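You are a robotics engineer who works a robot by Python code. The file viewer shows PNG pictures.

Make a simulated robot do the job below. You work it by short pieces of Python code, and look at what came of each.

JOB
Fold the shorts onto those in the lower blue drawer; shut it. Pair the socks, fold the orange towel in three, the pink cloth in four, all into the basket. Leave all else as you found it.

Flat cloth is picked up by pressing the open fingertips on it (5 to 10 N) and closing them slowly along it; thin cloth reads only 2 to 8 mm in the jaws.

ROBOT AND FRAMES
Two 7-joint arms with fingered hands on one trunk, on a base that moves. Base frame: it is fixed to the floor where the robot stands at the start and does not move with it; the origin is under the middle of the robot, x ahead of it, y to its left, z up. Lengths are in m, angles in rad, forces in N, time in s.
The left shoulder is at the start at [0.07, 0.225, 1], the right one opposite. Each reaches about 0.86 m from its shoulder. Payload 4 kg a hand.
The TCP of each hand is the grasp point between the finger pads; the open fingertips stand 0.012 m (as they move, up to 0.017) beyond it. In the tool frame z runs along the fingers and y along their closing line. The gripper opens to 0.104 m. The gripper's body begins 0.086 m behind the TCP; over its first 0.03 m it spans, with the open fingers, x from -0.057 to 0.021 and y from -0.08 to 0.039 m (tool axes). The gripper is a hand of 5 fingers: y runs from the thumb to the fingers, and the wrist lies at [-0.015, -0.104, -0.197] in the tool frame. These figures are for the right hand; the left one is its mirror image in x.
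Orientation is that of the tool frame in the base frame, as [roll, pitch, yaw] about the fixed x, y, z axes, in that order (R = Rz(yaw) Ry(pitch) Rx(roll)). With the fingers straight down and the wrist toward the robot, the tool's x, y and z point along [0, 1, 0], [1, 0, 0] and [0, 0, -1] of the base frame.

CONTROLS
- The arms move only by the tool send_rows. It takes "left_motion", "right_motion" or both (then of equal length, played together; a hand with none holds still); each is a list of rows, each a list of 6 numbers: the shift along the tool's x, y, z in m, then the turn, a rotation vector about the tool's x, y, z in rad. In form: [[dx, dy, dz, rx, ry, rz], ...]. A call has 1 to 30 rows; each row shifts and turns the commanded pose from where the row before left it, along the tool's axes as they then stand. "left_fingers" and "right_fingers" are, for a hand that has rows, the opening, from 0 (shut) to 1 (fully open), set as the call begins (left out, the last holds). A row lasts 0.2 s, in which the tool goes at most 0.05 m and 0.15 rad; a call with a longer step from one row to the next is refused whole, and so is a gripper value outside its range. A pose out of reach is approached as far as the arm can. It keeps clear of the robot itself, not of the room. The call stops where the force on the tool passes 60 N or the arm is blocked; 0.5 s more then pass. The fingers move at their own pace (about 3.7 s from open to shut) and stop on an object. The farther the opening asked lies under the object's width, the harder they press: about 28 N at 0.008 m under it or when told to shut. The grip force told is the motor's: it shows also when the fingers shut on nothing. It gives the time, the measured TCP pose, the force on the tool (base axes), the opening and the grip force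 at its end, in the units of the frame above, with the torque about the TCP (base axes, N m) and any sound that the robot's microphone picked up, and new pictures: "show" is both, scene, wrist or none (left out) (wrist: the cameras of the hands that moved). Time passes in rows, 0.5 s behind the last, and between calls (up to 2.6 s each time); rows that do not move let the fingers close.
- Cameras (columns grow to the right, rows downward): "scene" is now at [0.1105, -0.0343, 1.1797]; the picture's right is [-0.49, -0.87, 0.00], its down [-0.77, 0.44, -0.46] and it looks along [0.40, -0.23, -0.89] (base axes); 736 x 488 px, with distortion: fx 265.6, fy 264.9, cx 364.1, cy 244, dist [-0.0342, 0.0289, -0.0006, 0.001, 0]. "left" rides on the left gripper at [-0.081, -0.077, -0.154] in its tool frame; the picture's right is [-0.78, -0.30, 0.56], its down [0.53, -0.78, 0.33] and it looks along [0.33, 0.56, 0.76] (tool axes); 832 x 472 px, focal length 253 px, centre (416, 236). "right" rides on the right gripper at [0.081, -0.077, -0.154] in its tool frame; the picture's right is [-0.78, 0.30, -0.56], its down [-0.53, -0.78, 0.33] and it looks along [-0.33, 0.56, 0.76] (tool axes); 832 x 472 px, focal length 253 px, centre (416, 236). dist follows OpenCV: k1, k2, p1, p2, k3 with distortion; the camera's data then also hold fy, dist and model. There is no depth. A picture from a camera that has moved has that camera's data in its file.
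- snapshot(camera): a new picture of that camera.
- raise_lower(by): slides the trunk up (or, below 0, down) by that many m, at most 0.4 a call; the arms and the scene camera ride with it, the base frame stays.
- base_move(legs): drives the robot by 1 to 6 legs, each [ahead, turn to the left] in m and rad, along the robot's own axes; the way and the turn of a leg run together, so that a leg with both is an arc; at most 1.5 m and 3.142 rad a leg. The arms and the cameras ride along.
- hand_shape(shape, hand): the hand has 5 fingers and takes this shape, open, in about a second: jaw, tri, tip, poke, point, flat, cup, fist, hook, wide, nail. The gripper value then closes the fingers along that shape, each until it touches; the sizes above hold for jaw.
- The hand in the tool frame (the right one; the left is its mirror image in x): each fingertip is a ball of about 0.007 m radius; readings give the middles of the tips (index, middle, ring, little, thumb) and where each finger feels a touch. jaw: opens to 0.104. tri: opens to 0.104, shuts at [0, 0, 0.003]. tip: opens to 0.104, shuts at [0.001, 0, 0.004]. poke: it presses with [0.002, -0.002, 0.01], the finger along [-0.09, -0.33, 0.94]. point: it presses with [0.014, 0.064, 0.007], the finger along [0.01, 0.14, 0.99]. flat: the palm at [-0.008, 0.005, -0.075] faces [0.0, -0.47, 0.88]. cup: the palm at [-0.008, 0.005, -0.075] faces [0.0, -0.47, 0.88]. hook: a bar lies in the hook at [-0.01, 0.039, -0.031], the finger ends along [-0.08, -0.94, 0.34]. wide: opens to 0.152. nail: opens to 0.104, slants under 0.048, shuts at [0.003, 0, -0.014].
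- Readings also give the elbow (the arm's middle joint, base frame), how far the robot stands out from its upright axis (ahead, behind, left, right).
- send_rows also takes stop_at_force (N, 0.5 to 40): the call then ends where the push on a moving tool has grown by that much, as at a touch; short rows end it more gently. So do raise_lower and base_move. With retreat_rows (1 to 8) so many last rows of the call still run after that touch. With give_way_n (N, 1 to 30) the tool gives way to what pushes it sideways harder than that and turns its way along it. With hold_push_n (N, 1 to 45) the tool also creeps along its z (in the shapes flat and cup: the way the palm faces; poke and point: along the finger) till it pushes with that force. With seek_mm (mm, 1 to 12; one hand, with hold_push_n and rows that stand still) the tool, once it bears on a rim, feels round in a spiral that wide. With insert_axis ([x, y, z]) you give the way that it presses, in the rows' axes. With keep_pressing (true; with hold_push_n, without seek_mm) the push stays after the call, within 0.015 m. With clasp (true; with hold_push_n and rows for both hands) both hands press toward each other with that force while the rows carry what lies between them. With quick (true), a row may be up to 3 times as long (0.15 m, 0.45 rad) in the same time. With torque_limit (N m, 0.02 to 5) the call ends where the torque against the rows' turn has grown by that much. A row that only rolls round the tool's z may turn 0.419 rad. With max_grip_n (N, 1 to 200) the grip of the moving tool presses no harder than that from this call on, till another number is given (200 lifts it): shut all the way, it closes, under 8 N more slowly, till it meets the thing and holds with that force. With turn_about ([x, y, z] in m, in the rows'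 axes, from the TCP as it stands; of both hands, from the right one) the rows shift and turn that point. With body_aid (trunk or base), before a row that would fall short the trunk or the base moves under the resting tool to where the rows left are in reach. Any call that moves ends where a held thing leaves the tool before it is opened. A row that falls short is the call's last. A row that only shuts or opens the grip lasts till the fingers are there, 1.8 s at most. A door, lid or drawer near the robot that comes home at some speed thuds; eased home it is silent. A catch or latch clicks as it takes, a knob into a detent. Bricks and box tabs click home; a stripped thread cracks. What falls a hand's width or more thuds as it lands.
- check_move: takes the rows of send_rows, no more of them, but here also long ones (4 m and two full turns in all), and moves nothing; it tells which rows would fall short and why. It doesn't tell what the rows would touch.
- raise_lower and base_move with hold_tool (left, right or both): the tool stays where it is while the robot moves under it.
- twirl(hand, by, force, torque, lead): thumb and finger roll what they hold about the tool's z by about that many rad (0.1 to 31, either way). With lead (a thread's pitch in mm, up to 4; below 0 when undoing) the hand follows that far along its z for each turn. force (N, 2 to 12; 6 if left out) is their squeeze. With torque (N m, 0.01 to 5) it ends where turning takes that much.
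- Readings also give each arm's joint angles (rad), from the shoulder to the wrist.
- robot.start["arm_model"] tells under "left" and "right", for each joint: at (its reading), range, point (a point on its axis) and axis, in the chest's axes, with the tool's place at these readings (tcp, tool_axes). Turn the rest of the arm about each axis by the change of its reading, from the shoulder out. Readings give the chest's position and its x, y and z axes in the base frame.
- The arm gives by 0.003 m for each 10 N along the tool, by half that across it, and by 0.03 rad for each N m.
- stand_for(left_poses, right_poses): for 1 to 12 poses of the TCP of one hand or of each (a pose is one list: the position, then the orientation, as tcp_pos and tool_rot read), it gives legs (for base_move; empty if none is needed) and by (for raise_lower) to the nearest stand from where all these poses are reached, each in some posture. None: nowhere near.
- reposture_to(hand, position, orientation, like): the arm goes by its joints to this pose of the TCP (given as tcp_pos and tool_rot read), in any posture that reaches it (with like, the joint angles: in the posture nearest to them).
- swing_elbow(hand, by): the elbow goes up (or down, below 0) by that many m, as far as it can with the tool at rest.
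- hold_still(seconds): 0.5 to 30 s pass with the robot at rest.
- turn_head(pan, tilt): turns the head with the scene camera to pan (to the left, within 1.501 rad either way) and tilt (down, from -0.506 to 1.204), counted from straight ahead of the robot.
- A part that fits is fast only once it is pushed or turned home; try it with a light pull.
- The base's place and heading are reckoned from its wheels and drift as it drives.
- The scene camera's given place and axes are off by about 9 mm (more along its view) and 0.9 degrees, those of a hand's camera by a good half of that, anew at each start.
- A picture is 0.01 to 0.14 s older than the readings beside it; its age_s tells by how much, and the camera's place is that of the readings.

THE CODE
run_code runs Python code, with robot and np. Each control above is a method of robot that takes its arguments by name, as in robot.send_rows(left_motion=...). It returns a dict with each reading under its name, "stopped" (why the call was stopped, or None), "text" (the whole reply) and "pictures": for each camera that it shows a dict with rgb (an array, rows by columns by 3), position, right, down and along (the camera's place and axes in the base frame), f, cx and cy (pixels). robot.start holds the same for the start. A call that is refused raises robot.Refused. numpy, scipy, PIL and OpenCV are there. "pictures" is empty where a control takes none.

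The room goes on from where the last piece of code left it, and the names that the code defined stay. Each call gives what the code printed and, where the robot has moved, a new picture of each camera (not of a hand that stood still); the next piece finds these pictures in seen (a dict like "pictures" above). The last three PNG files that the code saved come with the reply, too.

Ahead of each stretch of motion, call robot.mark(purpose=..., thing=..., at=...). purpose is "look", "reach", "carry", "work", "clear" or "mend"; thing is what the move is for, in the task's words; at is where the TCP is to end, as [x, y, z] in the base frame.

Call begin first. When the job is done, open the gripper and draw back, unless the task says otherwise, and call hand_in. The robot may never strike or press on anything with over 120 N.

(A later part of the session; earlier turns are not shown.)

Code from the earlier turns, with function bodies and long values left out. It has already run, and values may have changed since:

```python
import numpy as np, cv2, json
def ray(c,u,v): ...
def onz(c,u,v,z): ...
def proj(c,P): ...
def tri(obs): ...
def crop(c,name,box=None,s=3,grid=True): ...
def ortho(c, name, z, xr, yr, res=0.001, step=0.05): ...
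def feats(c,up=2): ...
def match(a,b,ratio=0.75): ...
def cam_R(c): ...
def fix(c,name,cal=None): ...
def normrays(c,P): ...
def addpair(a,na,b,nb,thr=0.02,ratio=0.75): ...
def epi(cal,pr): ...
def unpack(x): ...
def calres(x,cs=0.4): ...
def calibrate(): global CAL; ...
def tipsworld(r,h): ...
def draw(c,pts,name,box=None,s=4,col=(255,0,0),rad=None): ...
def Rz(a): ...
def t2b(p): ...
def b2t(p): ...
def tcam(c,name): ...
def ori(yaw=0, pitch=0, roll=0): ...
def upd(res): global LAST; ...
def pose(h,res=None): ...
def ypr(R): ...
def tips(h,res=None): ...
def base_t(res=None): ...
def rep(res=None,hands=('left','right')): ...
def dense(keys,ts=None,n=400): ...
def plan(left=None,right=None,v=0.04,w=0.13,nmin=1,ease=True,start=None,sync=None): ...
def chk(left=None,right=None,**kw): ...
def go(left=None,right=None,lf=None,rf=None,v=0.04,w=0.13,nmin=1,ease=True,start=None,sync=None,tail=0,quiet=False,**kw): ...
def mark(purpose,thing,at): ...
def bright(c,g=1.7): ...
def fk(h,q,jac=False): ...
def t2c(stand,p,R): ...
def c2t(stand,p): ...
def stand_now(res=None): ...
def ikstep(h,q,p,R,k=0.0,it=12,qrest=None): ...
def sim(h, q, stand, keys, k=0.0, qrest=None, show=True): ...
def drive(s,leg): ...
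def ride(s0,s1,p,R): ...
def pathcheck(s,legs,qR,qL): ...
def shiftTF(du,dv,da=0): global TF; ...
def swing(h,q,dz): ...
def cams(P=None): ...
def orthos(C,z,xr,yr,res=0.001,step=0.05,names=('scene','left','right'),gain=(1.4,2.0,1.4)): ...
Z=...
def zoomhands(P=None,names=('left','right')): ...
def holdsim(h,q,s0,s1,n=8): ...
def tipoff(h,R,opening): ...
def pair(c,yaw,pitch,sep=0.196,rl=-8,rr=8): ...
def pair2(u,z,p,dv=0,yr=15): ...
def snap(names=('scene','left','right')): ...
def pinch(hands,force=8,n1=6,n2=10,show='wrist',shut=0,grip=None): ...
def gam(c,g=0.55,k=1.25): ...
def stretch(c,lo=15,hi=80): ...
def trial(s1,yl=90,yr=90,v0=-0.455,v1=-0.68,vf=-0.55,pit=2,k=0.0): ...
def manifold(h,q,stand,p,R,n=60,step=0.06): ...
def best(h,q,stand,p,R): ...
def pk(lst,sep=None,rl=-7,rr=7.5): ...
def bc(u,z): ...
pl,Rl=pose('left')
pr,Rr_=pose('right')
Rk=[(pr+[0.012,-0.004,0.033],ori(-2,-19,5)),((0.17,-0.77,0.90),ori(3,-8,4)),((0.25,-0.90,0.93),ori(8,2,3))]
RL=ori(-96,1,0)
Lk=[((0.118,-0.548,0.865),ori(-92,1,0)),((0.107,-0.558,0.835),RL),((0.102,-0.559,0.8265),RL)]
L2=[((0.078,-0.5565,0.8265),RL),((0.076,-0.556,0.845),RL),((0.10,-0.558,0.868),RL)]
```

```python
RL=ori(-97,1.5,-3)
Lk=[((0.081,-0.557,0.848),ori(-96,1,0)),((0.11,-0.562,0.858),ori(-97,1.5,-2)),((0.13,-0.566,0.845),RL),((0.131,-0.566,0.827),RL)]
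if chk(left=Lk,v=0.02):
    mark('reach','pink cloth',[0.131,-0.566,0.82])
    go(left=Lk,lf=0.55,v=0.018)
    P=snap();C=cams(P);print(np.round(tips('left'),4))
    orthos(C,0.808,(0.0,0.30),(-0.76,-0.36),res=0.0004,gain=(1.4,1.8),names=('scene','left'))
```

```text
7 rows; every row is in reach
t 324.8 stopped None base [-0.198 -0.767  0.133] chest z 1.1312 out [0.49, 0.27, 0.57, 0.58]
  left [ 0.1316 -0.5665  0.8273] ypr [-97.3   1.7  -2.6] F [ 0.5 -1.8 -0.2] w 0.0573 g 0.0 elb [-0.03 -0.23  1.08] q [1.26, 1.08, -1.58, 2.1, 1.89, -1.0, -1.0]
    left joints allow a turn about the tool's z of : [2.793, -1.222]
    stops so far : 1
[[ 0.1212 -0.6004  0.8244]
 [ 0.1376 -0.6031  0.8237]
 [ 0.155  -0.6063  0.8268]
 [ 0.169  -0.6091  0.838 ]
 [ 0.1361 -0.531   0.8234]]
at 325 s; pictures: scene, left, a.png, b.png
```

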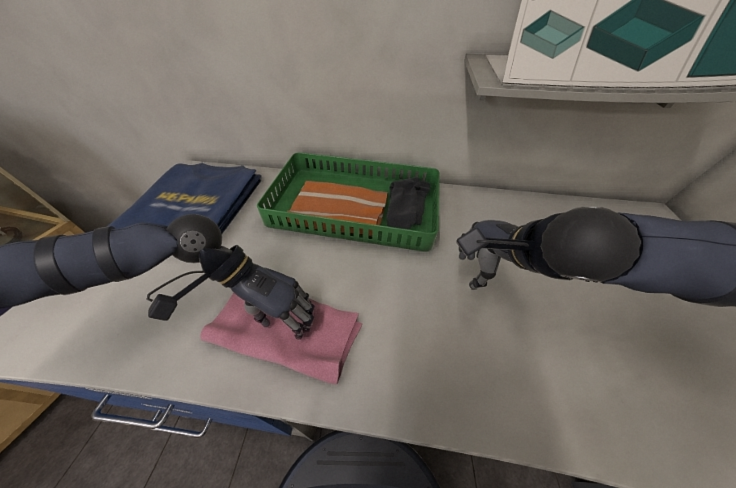

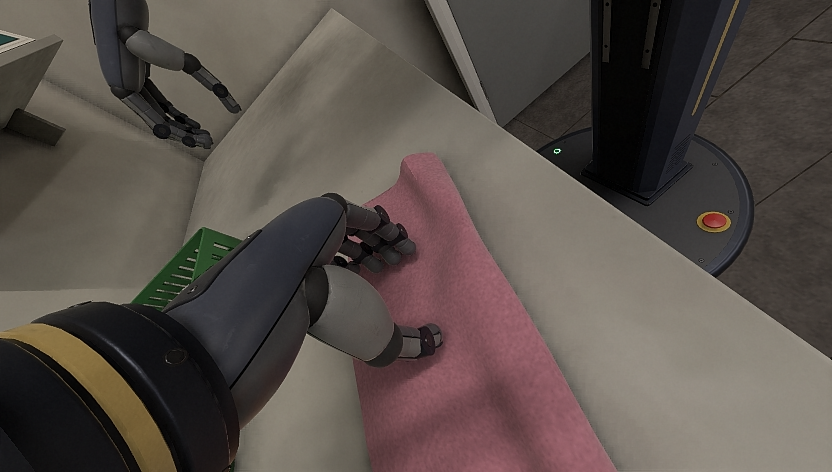

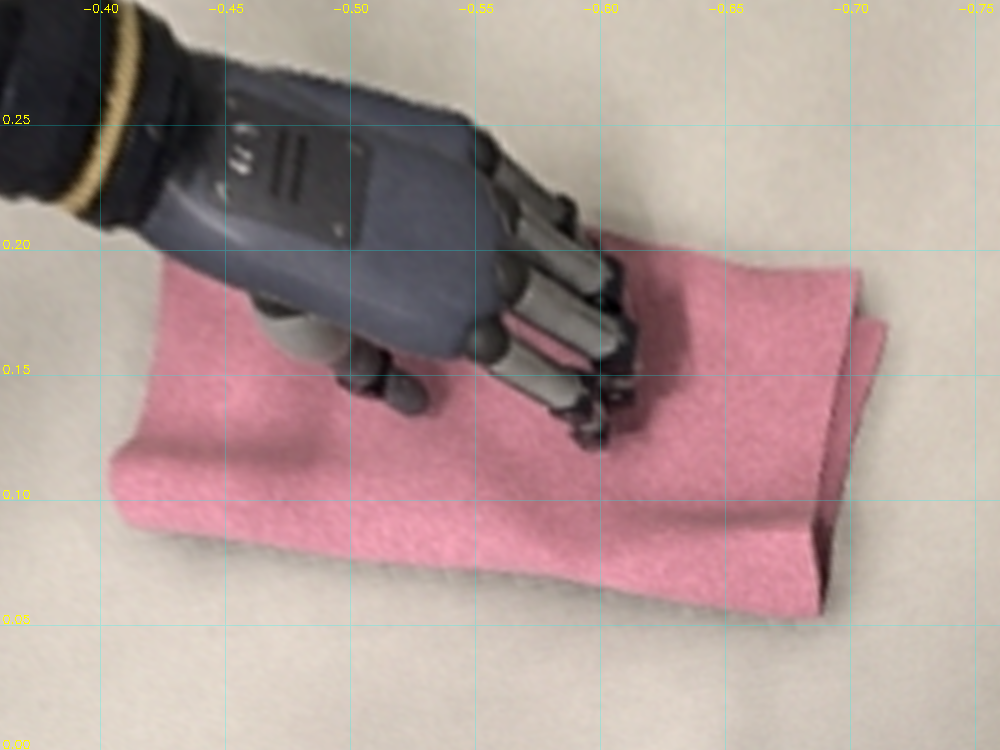

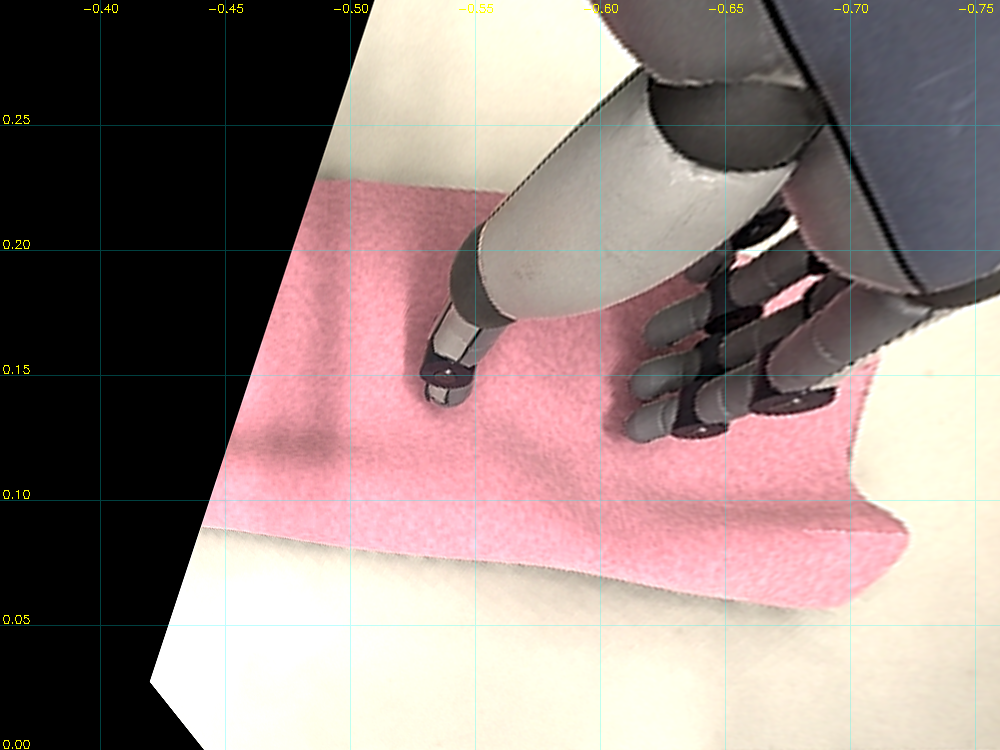

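```python
mark('work','pink cloth',[0.131,-0.566,0.817])
pinch(['left'],force=9,n1=7,n2=11,grip=200)
P=snap();C=cams(P)
crop(dict(C['scene'],rgb=np.clip(C['scene']['rgb']*1.4,0,255).astype(np.uint8)),'a.png',(180,255,390,395),6)
```

```text
t 326.7 stopped None base [-0.198 -0.767  0.133] chest z 1.1312 out [0.49, 0.27, 0.57, 0.58]
  left [ 0.1311 -0.5671  0.8175] ypr [-97.3   1.6  -2.4] F [ 0.  -0.9  7.8] w 0.0573 g 0.1 elb [-0.03 -0.23  1.07] q [1.24, 1.07, -1.59, 2.09, 1.87, -0.98, -1.0]
    left_mean force : [-0.08, -1.62, 5.77]
    right_mean force : [-0.03, -2.03, 0.09]
    left joints allow a turn about the tool's z of : [2.793, -1.396]
    stops so far : 1
left [[0.1207, -0.6009, 0.8145], [0.1363, -0.6028, 0.8143], [0.1545, -0.6069, 0.817], [0.1685, -0.6097, 0.8283], [0.1352, -0.5299, 0.8139]]
t 331.5 stopped None base [-0.198 -0.767  0.133] chest z 1.1312 out [0.49, 0.27, 0.57, 0.58]
  left [ 0.132  -0.5671  0.8168] ypr [-97.3   1.6  -2.5] F [3.2 0.1 8.3] w 0.0 g 28.1 elb [-0.03 -0.23  1.07] q [1.24, 1.07, -1.59, 2.09, 1.87, -0.98, -1.01]
    left_mean force : [2.5, -0.71, 8.43]
    right_mean force : [-0.35, -1.89, -0.32]
    left joints allow a turn about the tool's z of : [2.793, -1.396]
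    stops so far : 1
at 332 s; pictures: scene, left, z.png, a.png
```

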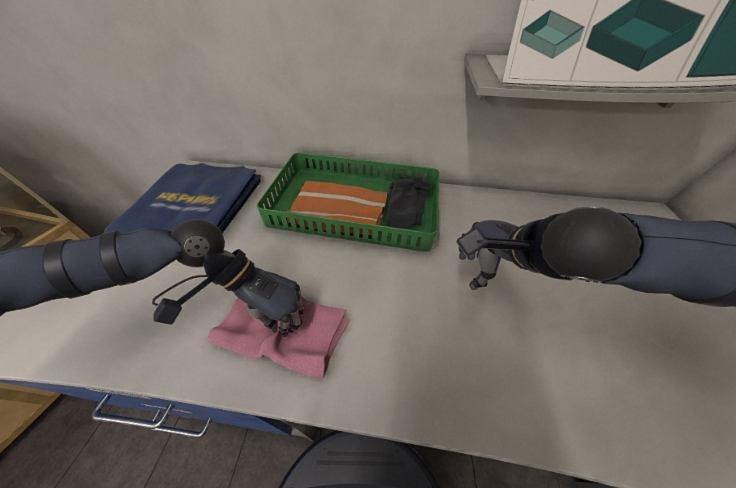

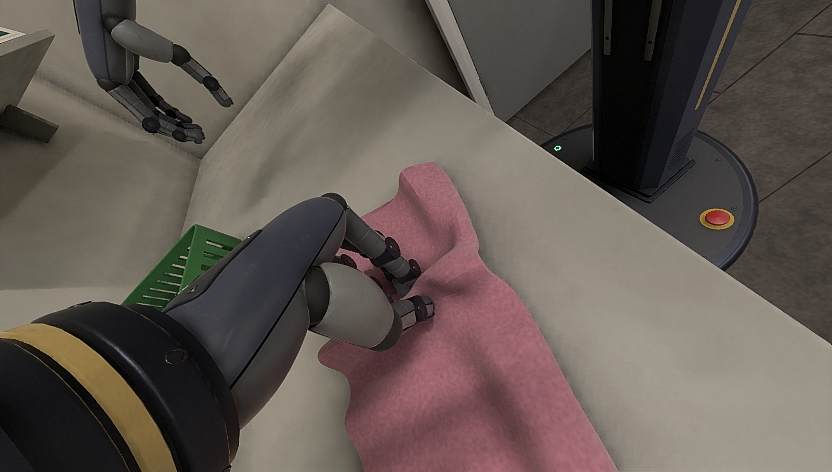

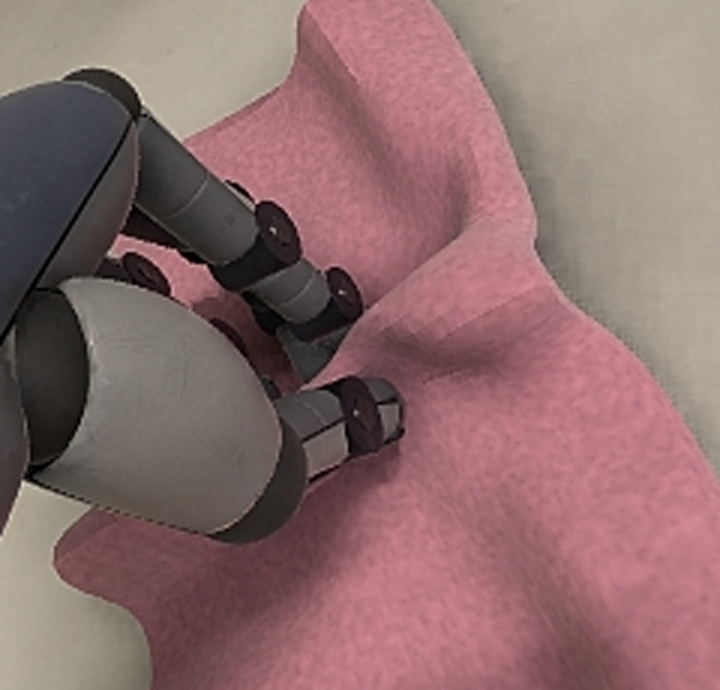

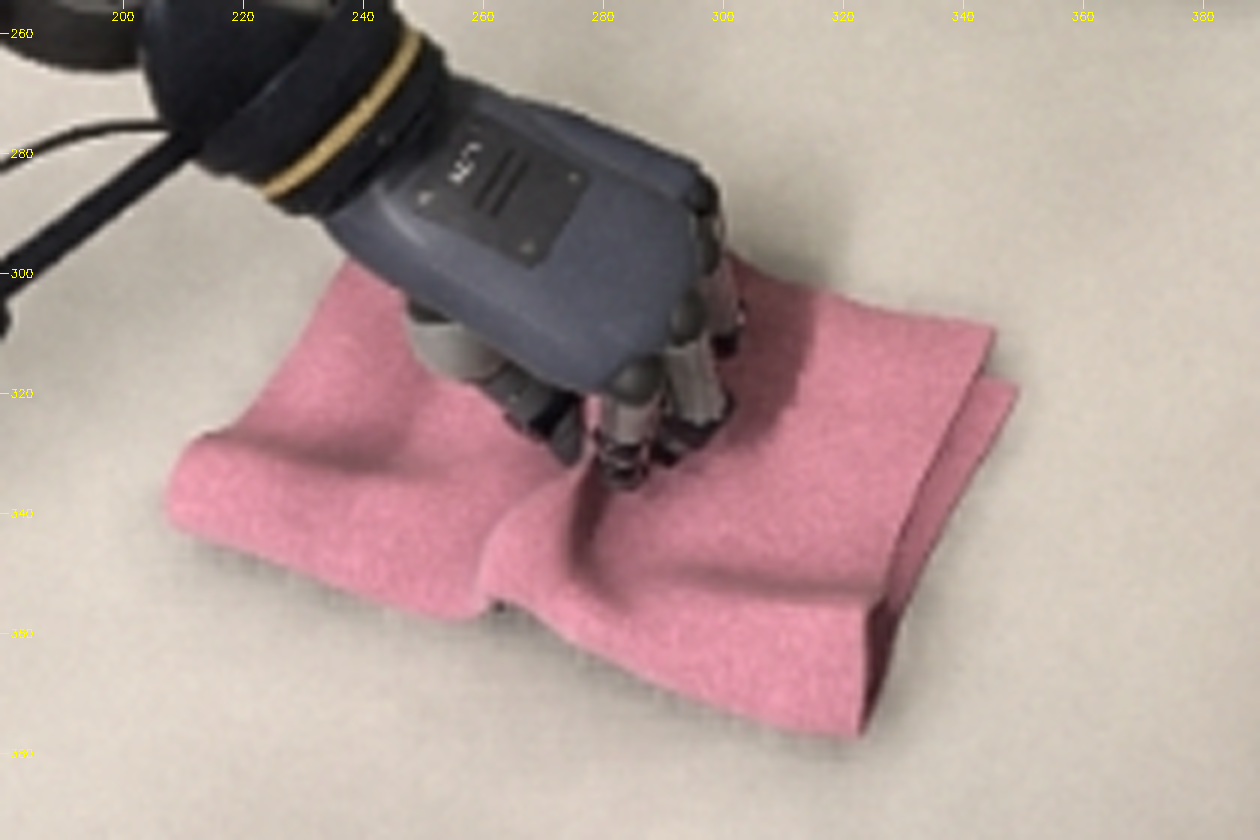

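```python
pl,Rl=pose('left')
Lk=[(pl+[0.002,0,0.05],Rl),((0.17,-0.568,0.95),ori(-85,2,-2)),((0.27,-0.57,1.01),ori(-50,6,0))]
if chk(left=Lk,v=0.025):
    mark('carry','pink cloth',[0.27,-0.57,1.01])
    go(left=Lk,v=0.025,w=0.1)
    P=snap();C=cams(P)
    crop(dict(C['scene'],rgb=np.clip(C['scene']['rgb']*1.4,0,255).astype(np.uint8)),'a.png',(180,150,390,310),6)
```

```text
13 rows; every row is in reach
t 334.9 stopped None base [-0.198 -0.767  0.133] chest z 1.1285 out [0.55, 0.27, 0.56, 0.58]
  left [ 0.2688 -0.5695  1.0061] ypr [-49.9   6.1  -0.1] F [ 0.9 -0.9  1.3] w 0.0 g 27.7 elb [-0.01 -0.24  1.15] q [1.66, 1.02, -1.48, 2.03, 1.68, -0.95, 0.02]
    left joints allow a turn about the tool's z of : [2.967, -2.793]
    stops so far : 1
at 336 s; pictures: scene, left, a.png
```

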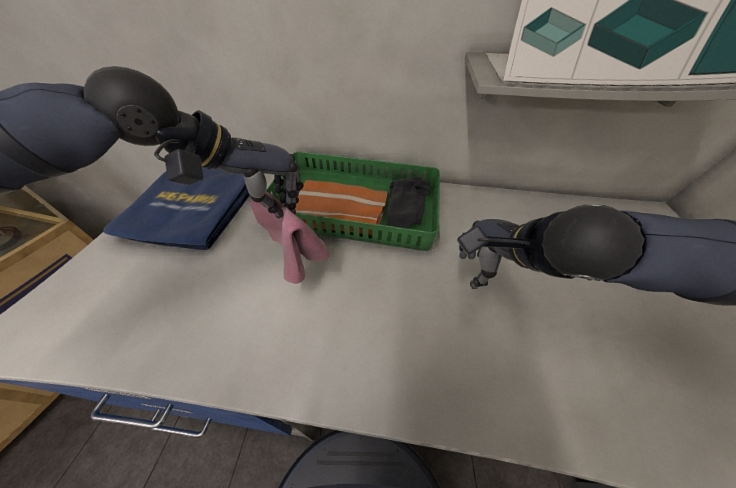

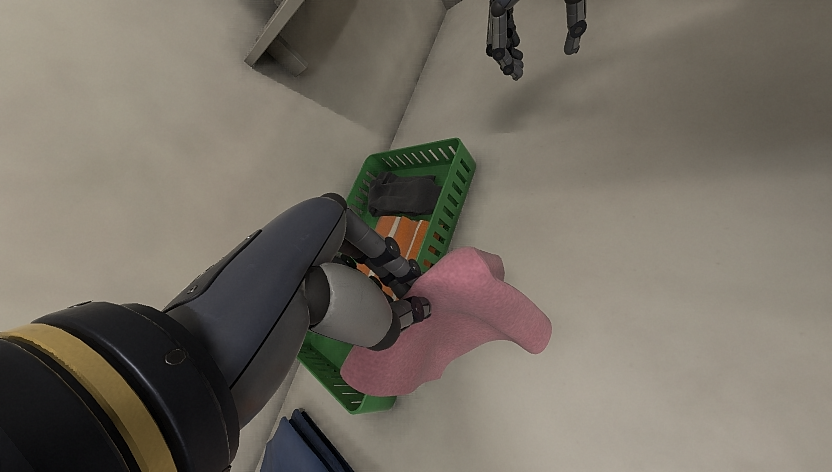

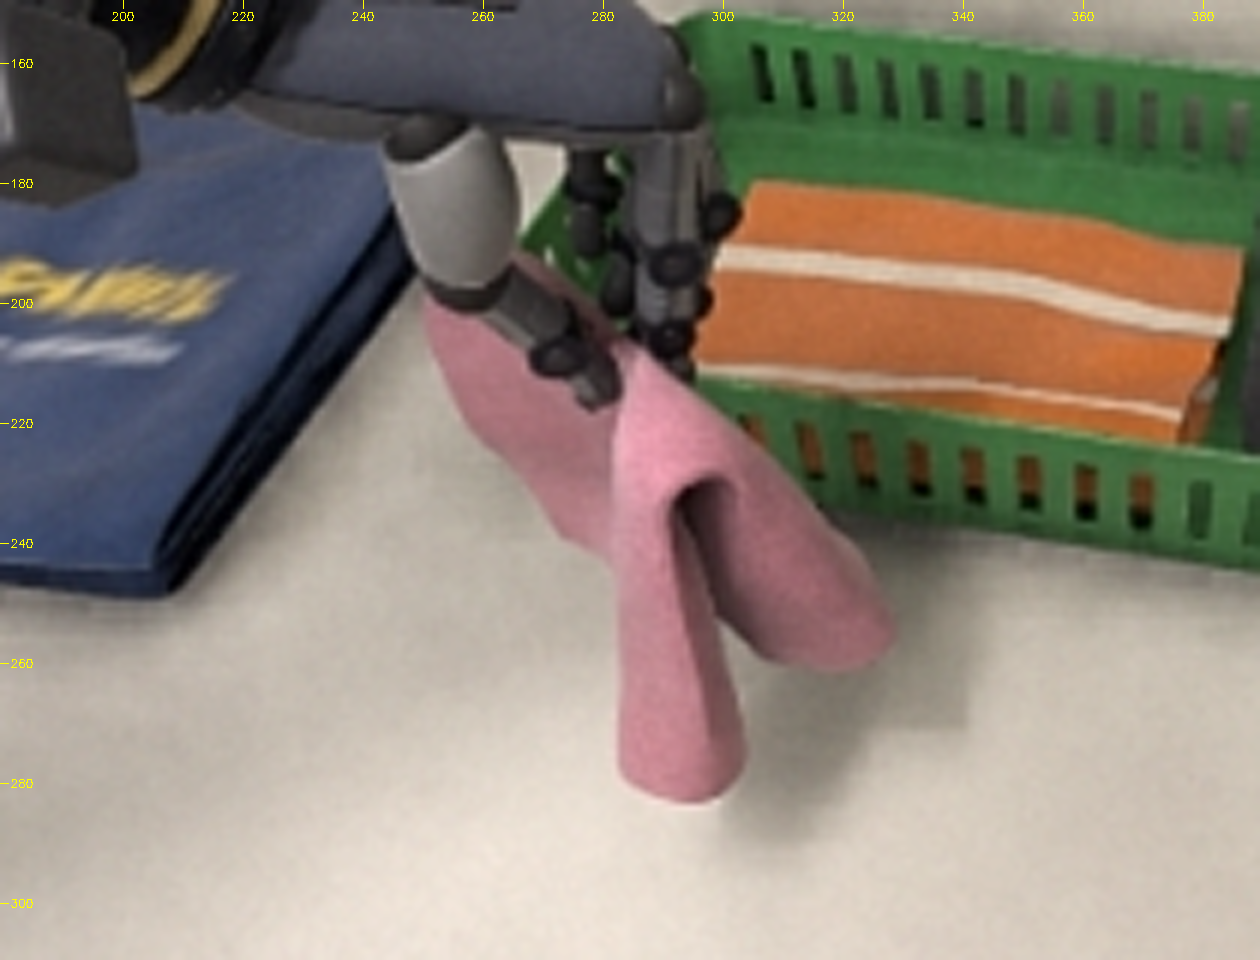

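```python
Lk=[((0.42,-0.583,1.025),ori(-20,20,0)),((0.545,-0.594,1.0),ori(-5,33,0)),((0.595,-0.597,0.962),ori(-2.6,38,0))]
if chk(left=Lk,v=0.03):
    mark('carry','pink cloth',[0.595,-0.597,0.962])
    go(left=Lk,v=0.028,w=0.1)
    P=snap();C=cams(P)
    crop(dict(C['scene'],rgb=np.clip(C['scene']['rgb']*1.4,0,255).astype(np.uint8)),'a.png',(260,110,440,245),7)
    crop(dict(C['left'],rgb=np.clip(C['left']['rgb']*1.8,0,255).astype(np.uint8)),'b.png',(280,190,660,472),3)
```

```text
13 rows; every row is in reach
t 340.5 stopped None base [-0.198 -0.767  0.133] chest z 1.131 out [0.83, 0.27, 0.39, 0.58]
  left [ 0.5956 -0.5964  0.9601] ypr [-2.7 37.9 -0.2] F [ 0.2 -0.6 -1.9] w 0.0 g 27.9 elb [ 0.14 -0.4   1.06] q [1.35, 0.35, -1.42, 1.15, 0.19, -0.65, 1.25]
    left joints allow a turn about the tool's z of : [1.396, -1.571]
    stops so far : 1
at 341 s; pictures: scene, left, a.png, b.png
```

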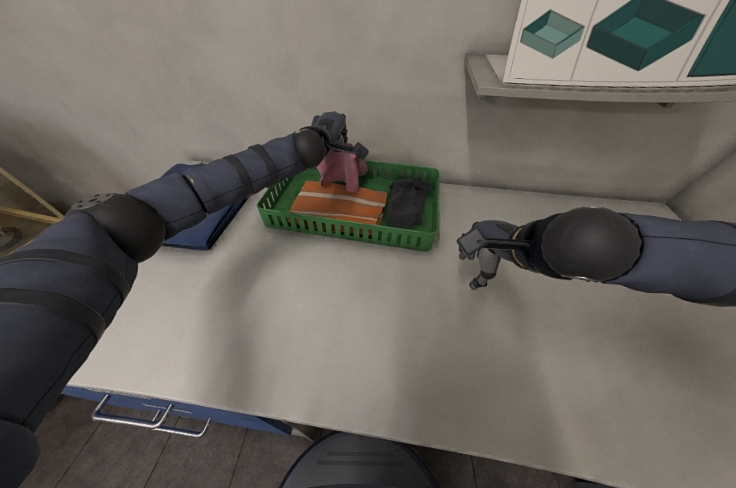

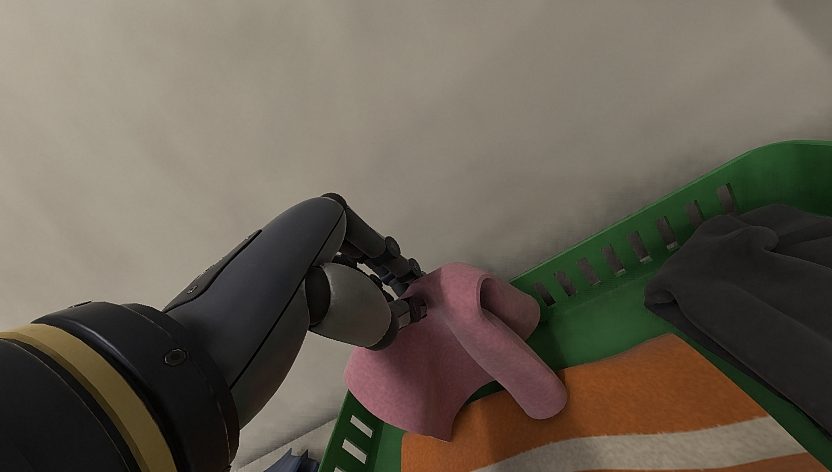

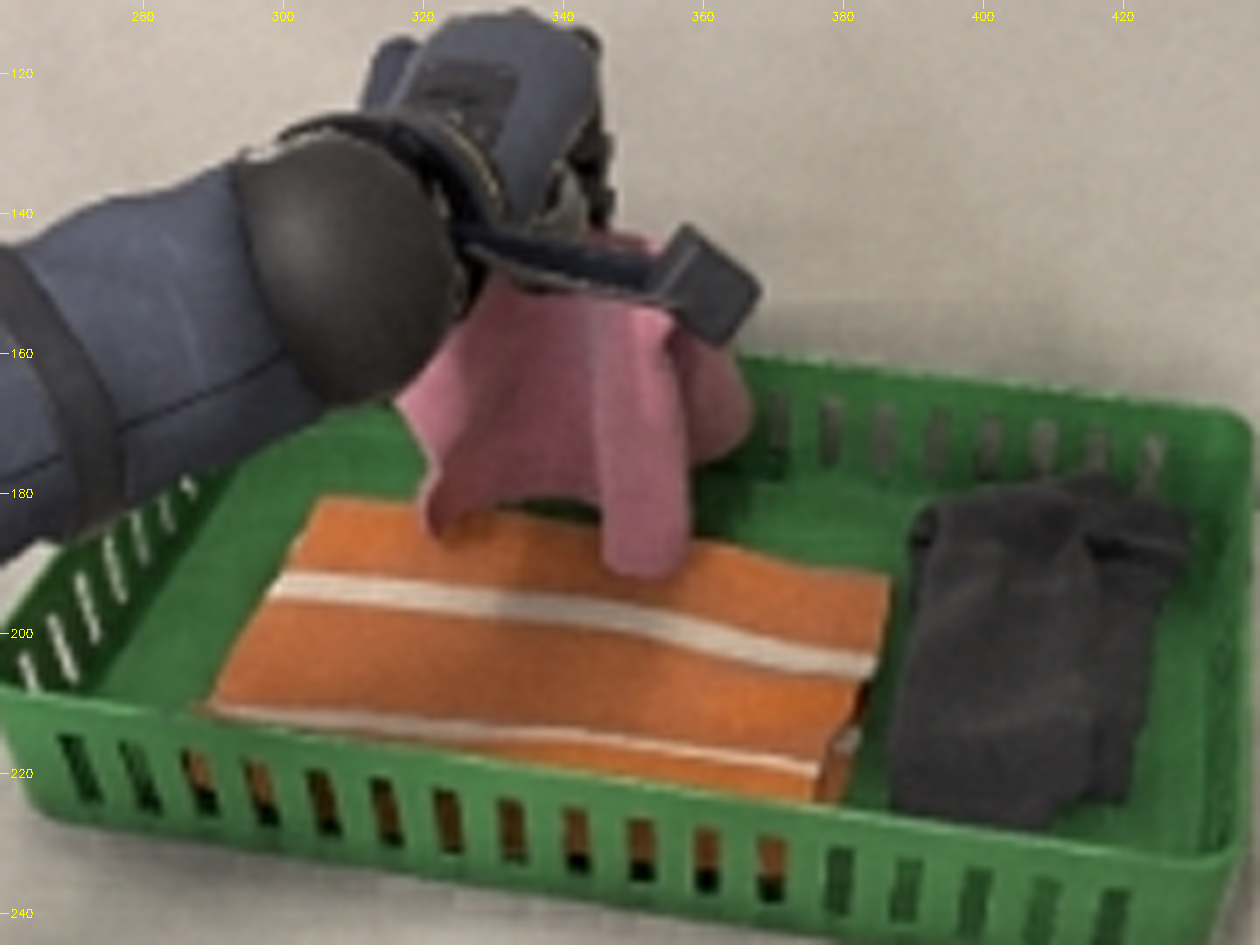

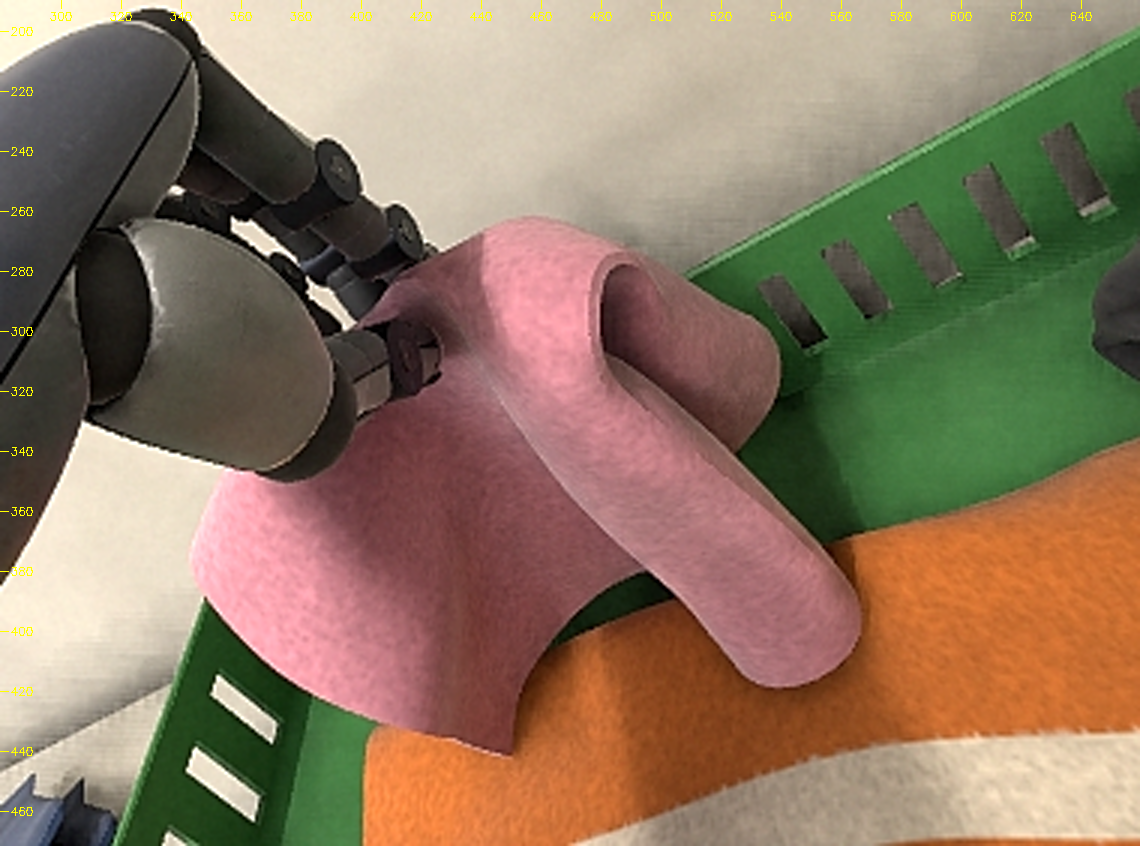

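```python
print(tri([(C['scene'],352,191.5),(C['left'],548,417)]))
print(tri([(C['scene'],322.5,186.5),(C['left'],450,441)]))
print(tri([(C['scene'],339,180.5),(C['left'],478,388)]))
print(tri([(C['scene'],316,167),(C['left'],343,378)]))
```

```text
(array([ 0.56626756, -0.62281044,  0.82583528]), [0.0019638170102929554, 0.0019638170102926253])
(array([ 0.57593838, -0.53211437,  0.82621254]), [0.0006385425099255478, 0.0006385425099255295])
(array([ 0.59985079, -0.57667818,  0.83807716]), [0.003054570442336255, 0.003054570442336232])
(array([ 0.54162795, -0.53601698,  0.93814239]), [0.019473247330204956, 0.019473247330205418])
at 341 s; pictures: none, as the robot has not moved
```

```python
Lk=[((0.616,-0.60,0.958),ori(-2.6,40,0)),((0.608,-0.60,0.949),ori(-2.6,41,0)),((0.578,-0.599,0.936),ori(-2.6,42,0)),((0.54,-0.597,0.908),ori(-2.6,40,0))]
if chk(left=Lk,v=0.015):
    mark('work','pink cloth',[0.54,-0.597,0.908])
    go(left=Lk,v=0.013,w=0.1)
    P=snap();C=cams(P)
    crop(dict(C['scene'],rgb=np.clip(C['scene']['rgb']*1.4,0,255).astype(np.uint8)),'a.png',(260,110,440,245),7)
    crop(dict(C['left'],rgb=np.clip(C['left']['rgb']*1.8,0,255).astype(np.uint8)),'b.png',(280,190,660,472),3)
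```

```text
9 rows; every row is in reach
t 343.4 stopped None base [-0.198 -0.767  0.133] chest z 1.131 out [0.78, 0.27, 0.43, 0.58]
  left [ 0.5394 -0.5973  0.9088] ypr [-2.6 40.   0.1] F [ 0.7  0.2 -1.4] w 0.0 g 28.1 elb [ 0.1  -0.37  1.01] q [1.17, 0.46, -1.37, 1.41, -0.08, -0.76, 1.4]
    left joints allow a turn about the tool's z of : [2.269, -2.443]
    stops so far : 1
at 345 s; pictures: scene, left, a.png, b.png
```

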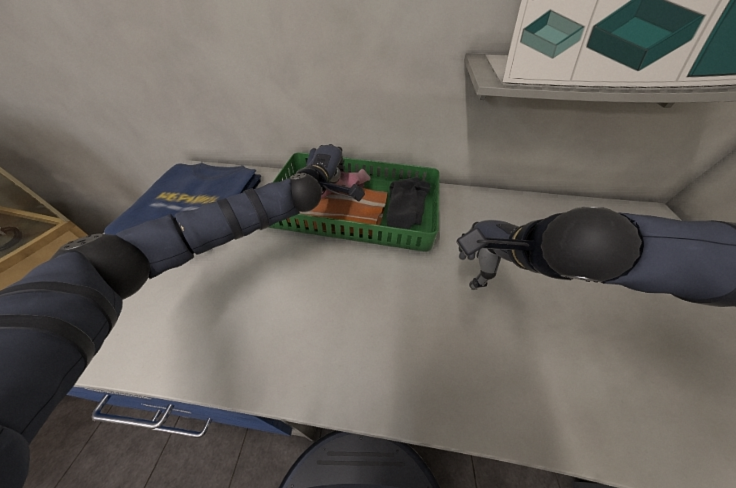

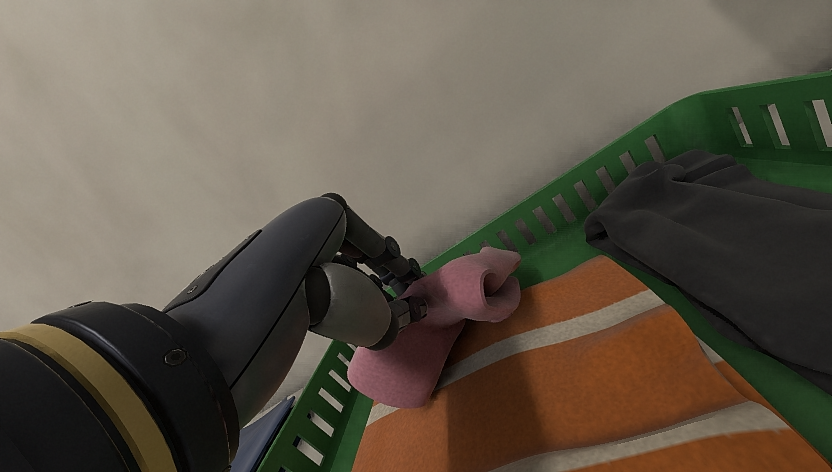

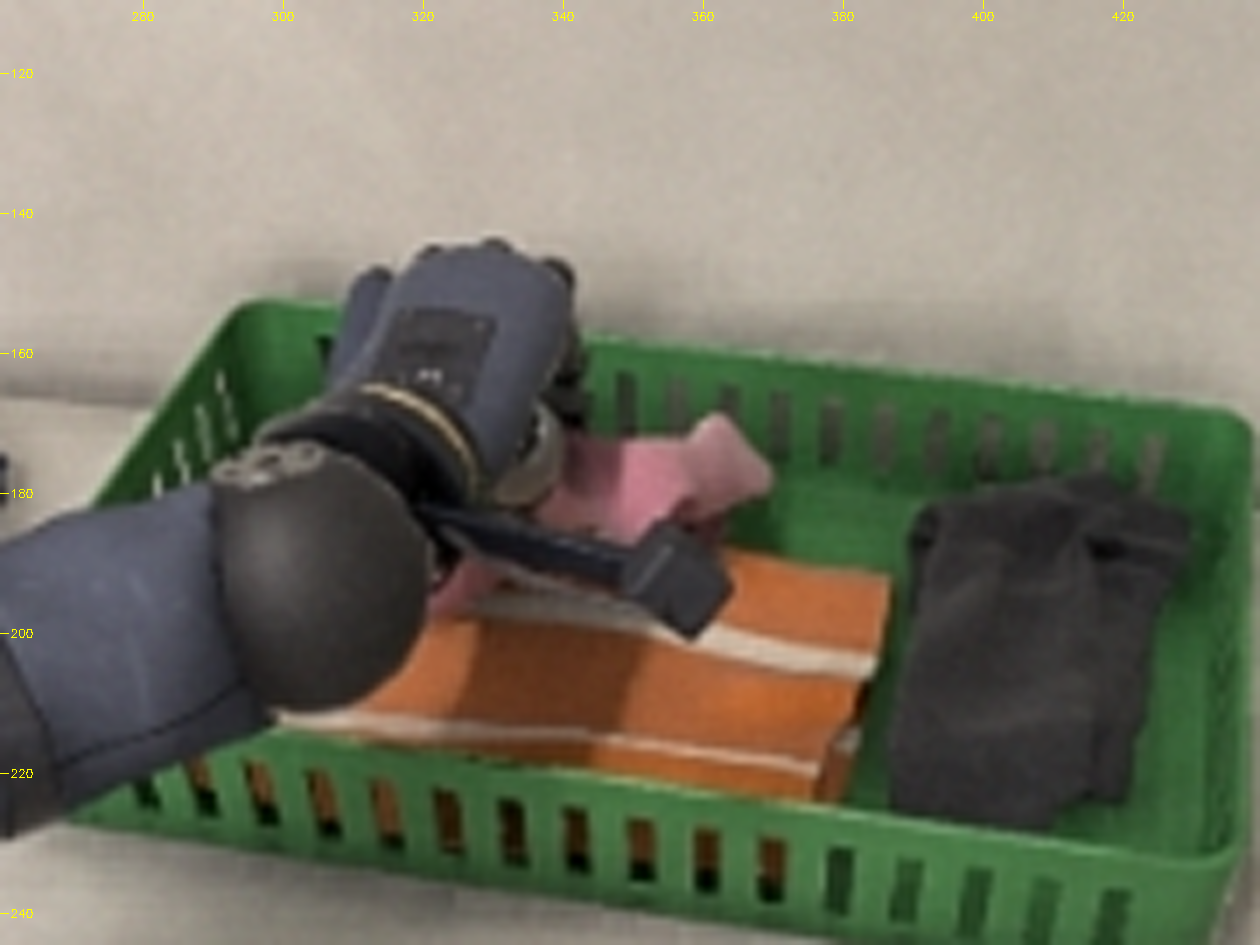

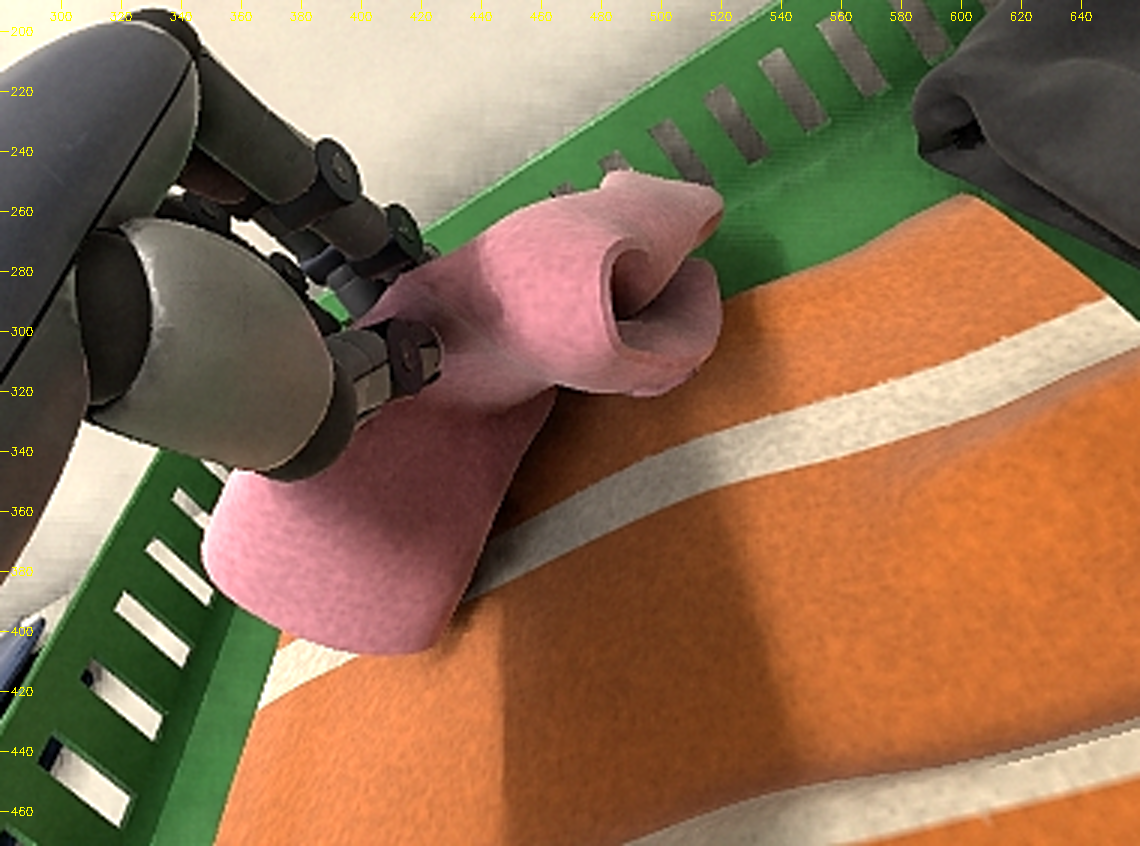

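```python
Lk=[((0.51,-0.596,0.875),ori(-2.6,33,0)),((0.492,-0.595,0.852),ori(-2.6,26,0))]
if chk(left=Lk,v=0.015):
    mark('work','pink cloth',[0.492,-0.595,0.852])
    go(left=Lk,v=0.012,w=0.1)
    P=snap();C=cams(P)
    crop(dict(C['scene'],rgb=np.clip(C['scene']['rgb']*1.4,0,255).astype(np.uint8)),'a.png',(260,130,440,245),7)
    crop(dict(C['left'],rgb=np.clip(C['left']['rgb']*1.8,0,255).astype(np.uint8)),'b.png',(280,120,660,420),3)
    crop(dict(C['right'],rgb=np.clip(C['right']['rgb']*1.4,0,255).astype(np.uint8)),'c.png',(130,0,480,210),4)
```

```text
7 rows; every row is in reach
t 349.1 stopped None base [-0.198 -0.767  0.133] chest z 1.1316 out [0.74, 0.27, 0.44, 0.58]
  left [ 0.4915 -0.5953  0.852 ] ypr [-2.6 25.8  0.1] F [ 0.3 -1.6  0.7] w 0.0 g 28.2 elb [ 0.1  -0.35  1.02] q [1.18, 0.51, -1.46, 1.5, 0.22, -0.86, 1.27]
    left joints allow a turn about the tool's z of : [0.698, -2.269]
    stops so far : 1
at 349 s; pictures: scene, left, a.png, b.png, c.png
```

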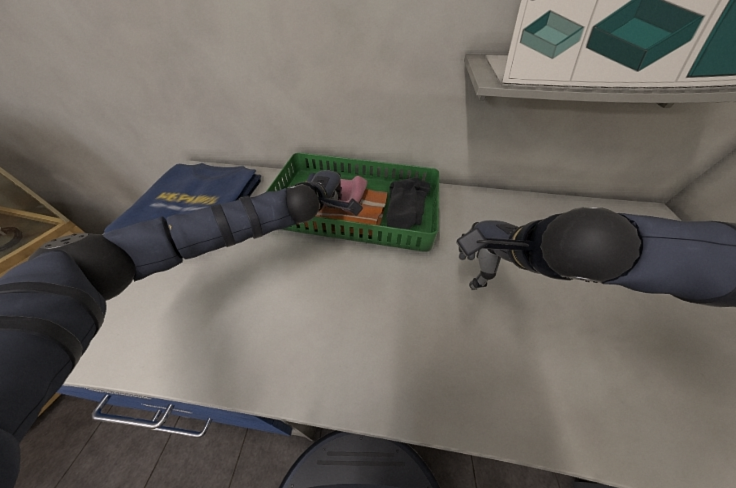

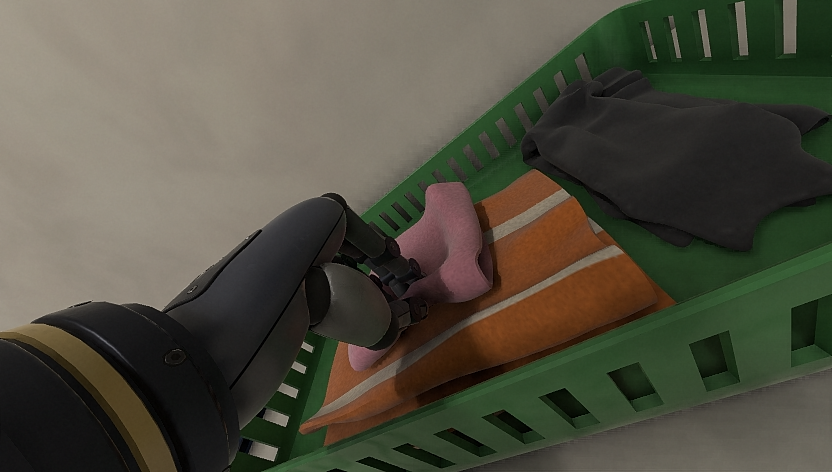

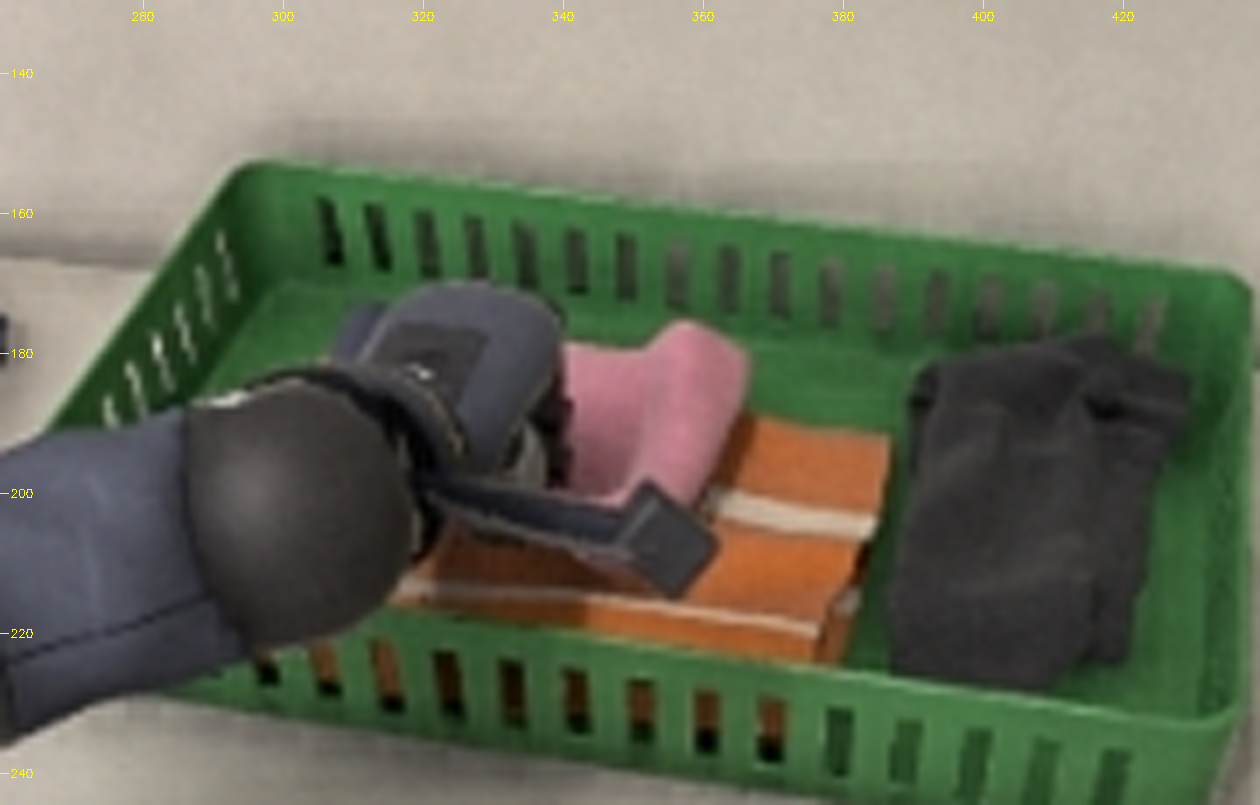

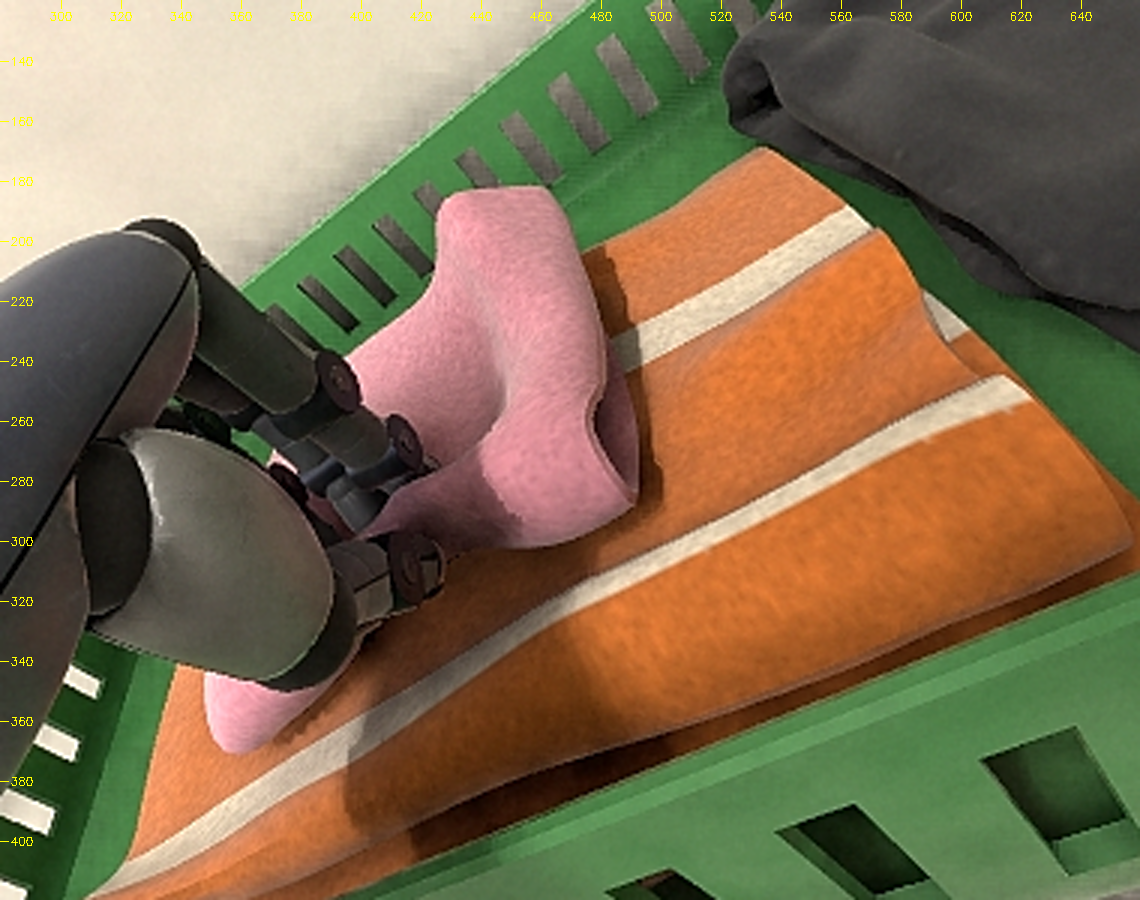

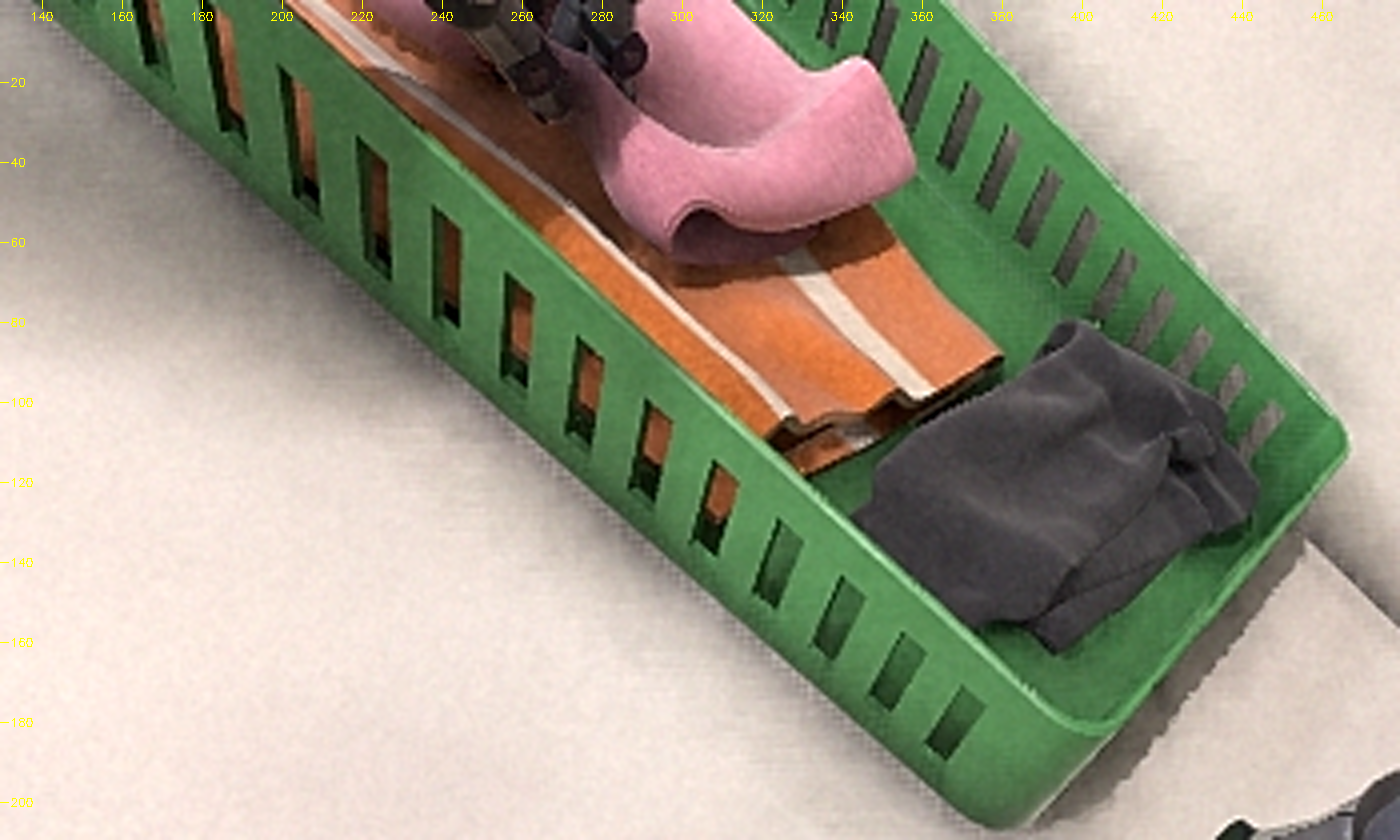

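```python
mark('clear','pink cloth',[0.40,-0.55,0.95])
upd(robot.send_rows(left_motion=Z*5,left_fingers=0.33));rep(hands=['left'])
P=snap();C=cams(P)
crop(dict(C['left'],rgb=np.clip(C['left']['rgb']*1.8,0,255).astype(np.uint8)),'b.png',(280,120,660,420),3)
crop(dict(C['right'],rgb=np.clip(C['right']['rgb']*1.4,0,255).astype(np.uint8)),'c.png',(130,0,480,210),4)
print(np.round(tips('left'),3))
```

```text
t 350.8 stopped None base [-0.198 -0.767  0.133] chest z 1.1316 out [0.75, 0.27, 0.44, 0.58]
  left [ 0.4917 -0.5951  0.8519] ypr [-2.4 25.7  0.1] F [ 0.2 -1.6  0.2] w 0.034 g 0.1 elb [ 0.1  -0.35  1.02] q [1.18, 0.51, -1.46, 1.5, 0.22, -0.86, 1.27]
    left_mean force : [-0.08, -1.69, 0.21]
    right_mean force : [-0.2, 0.29, 0.92]
    left joints allow a turn about the tool's z of : [0.698, -2.269]
    stops so far : 1
[[ 0.515 -0.602  0.858]
 [ 0.517 -0.585  0.859]
 [ 0.515 -0.568  0.863]
 [ 0.513 -0.552  0.874]
 [ 0.47  -0.594  0.838]]
at 351 s; pictures: scene, left, b.png, c.png
```

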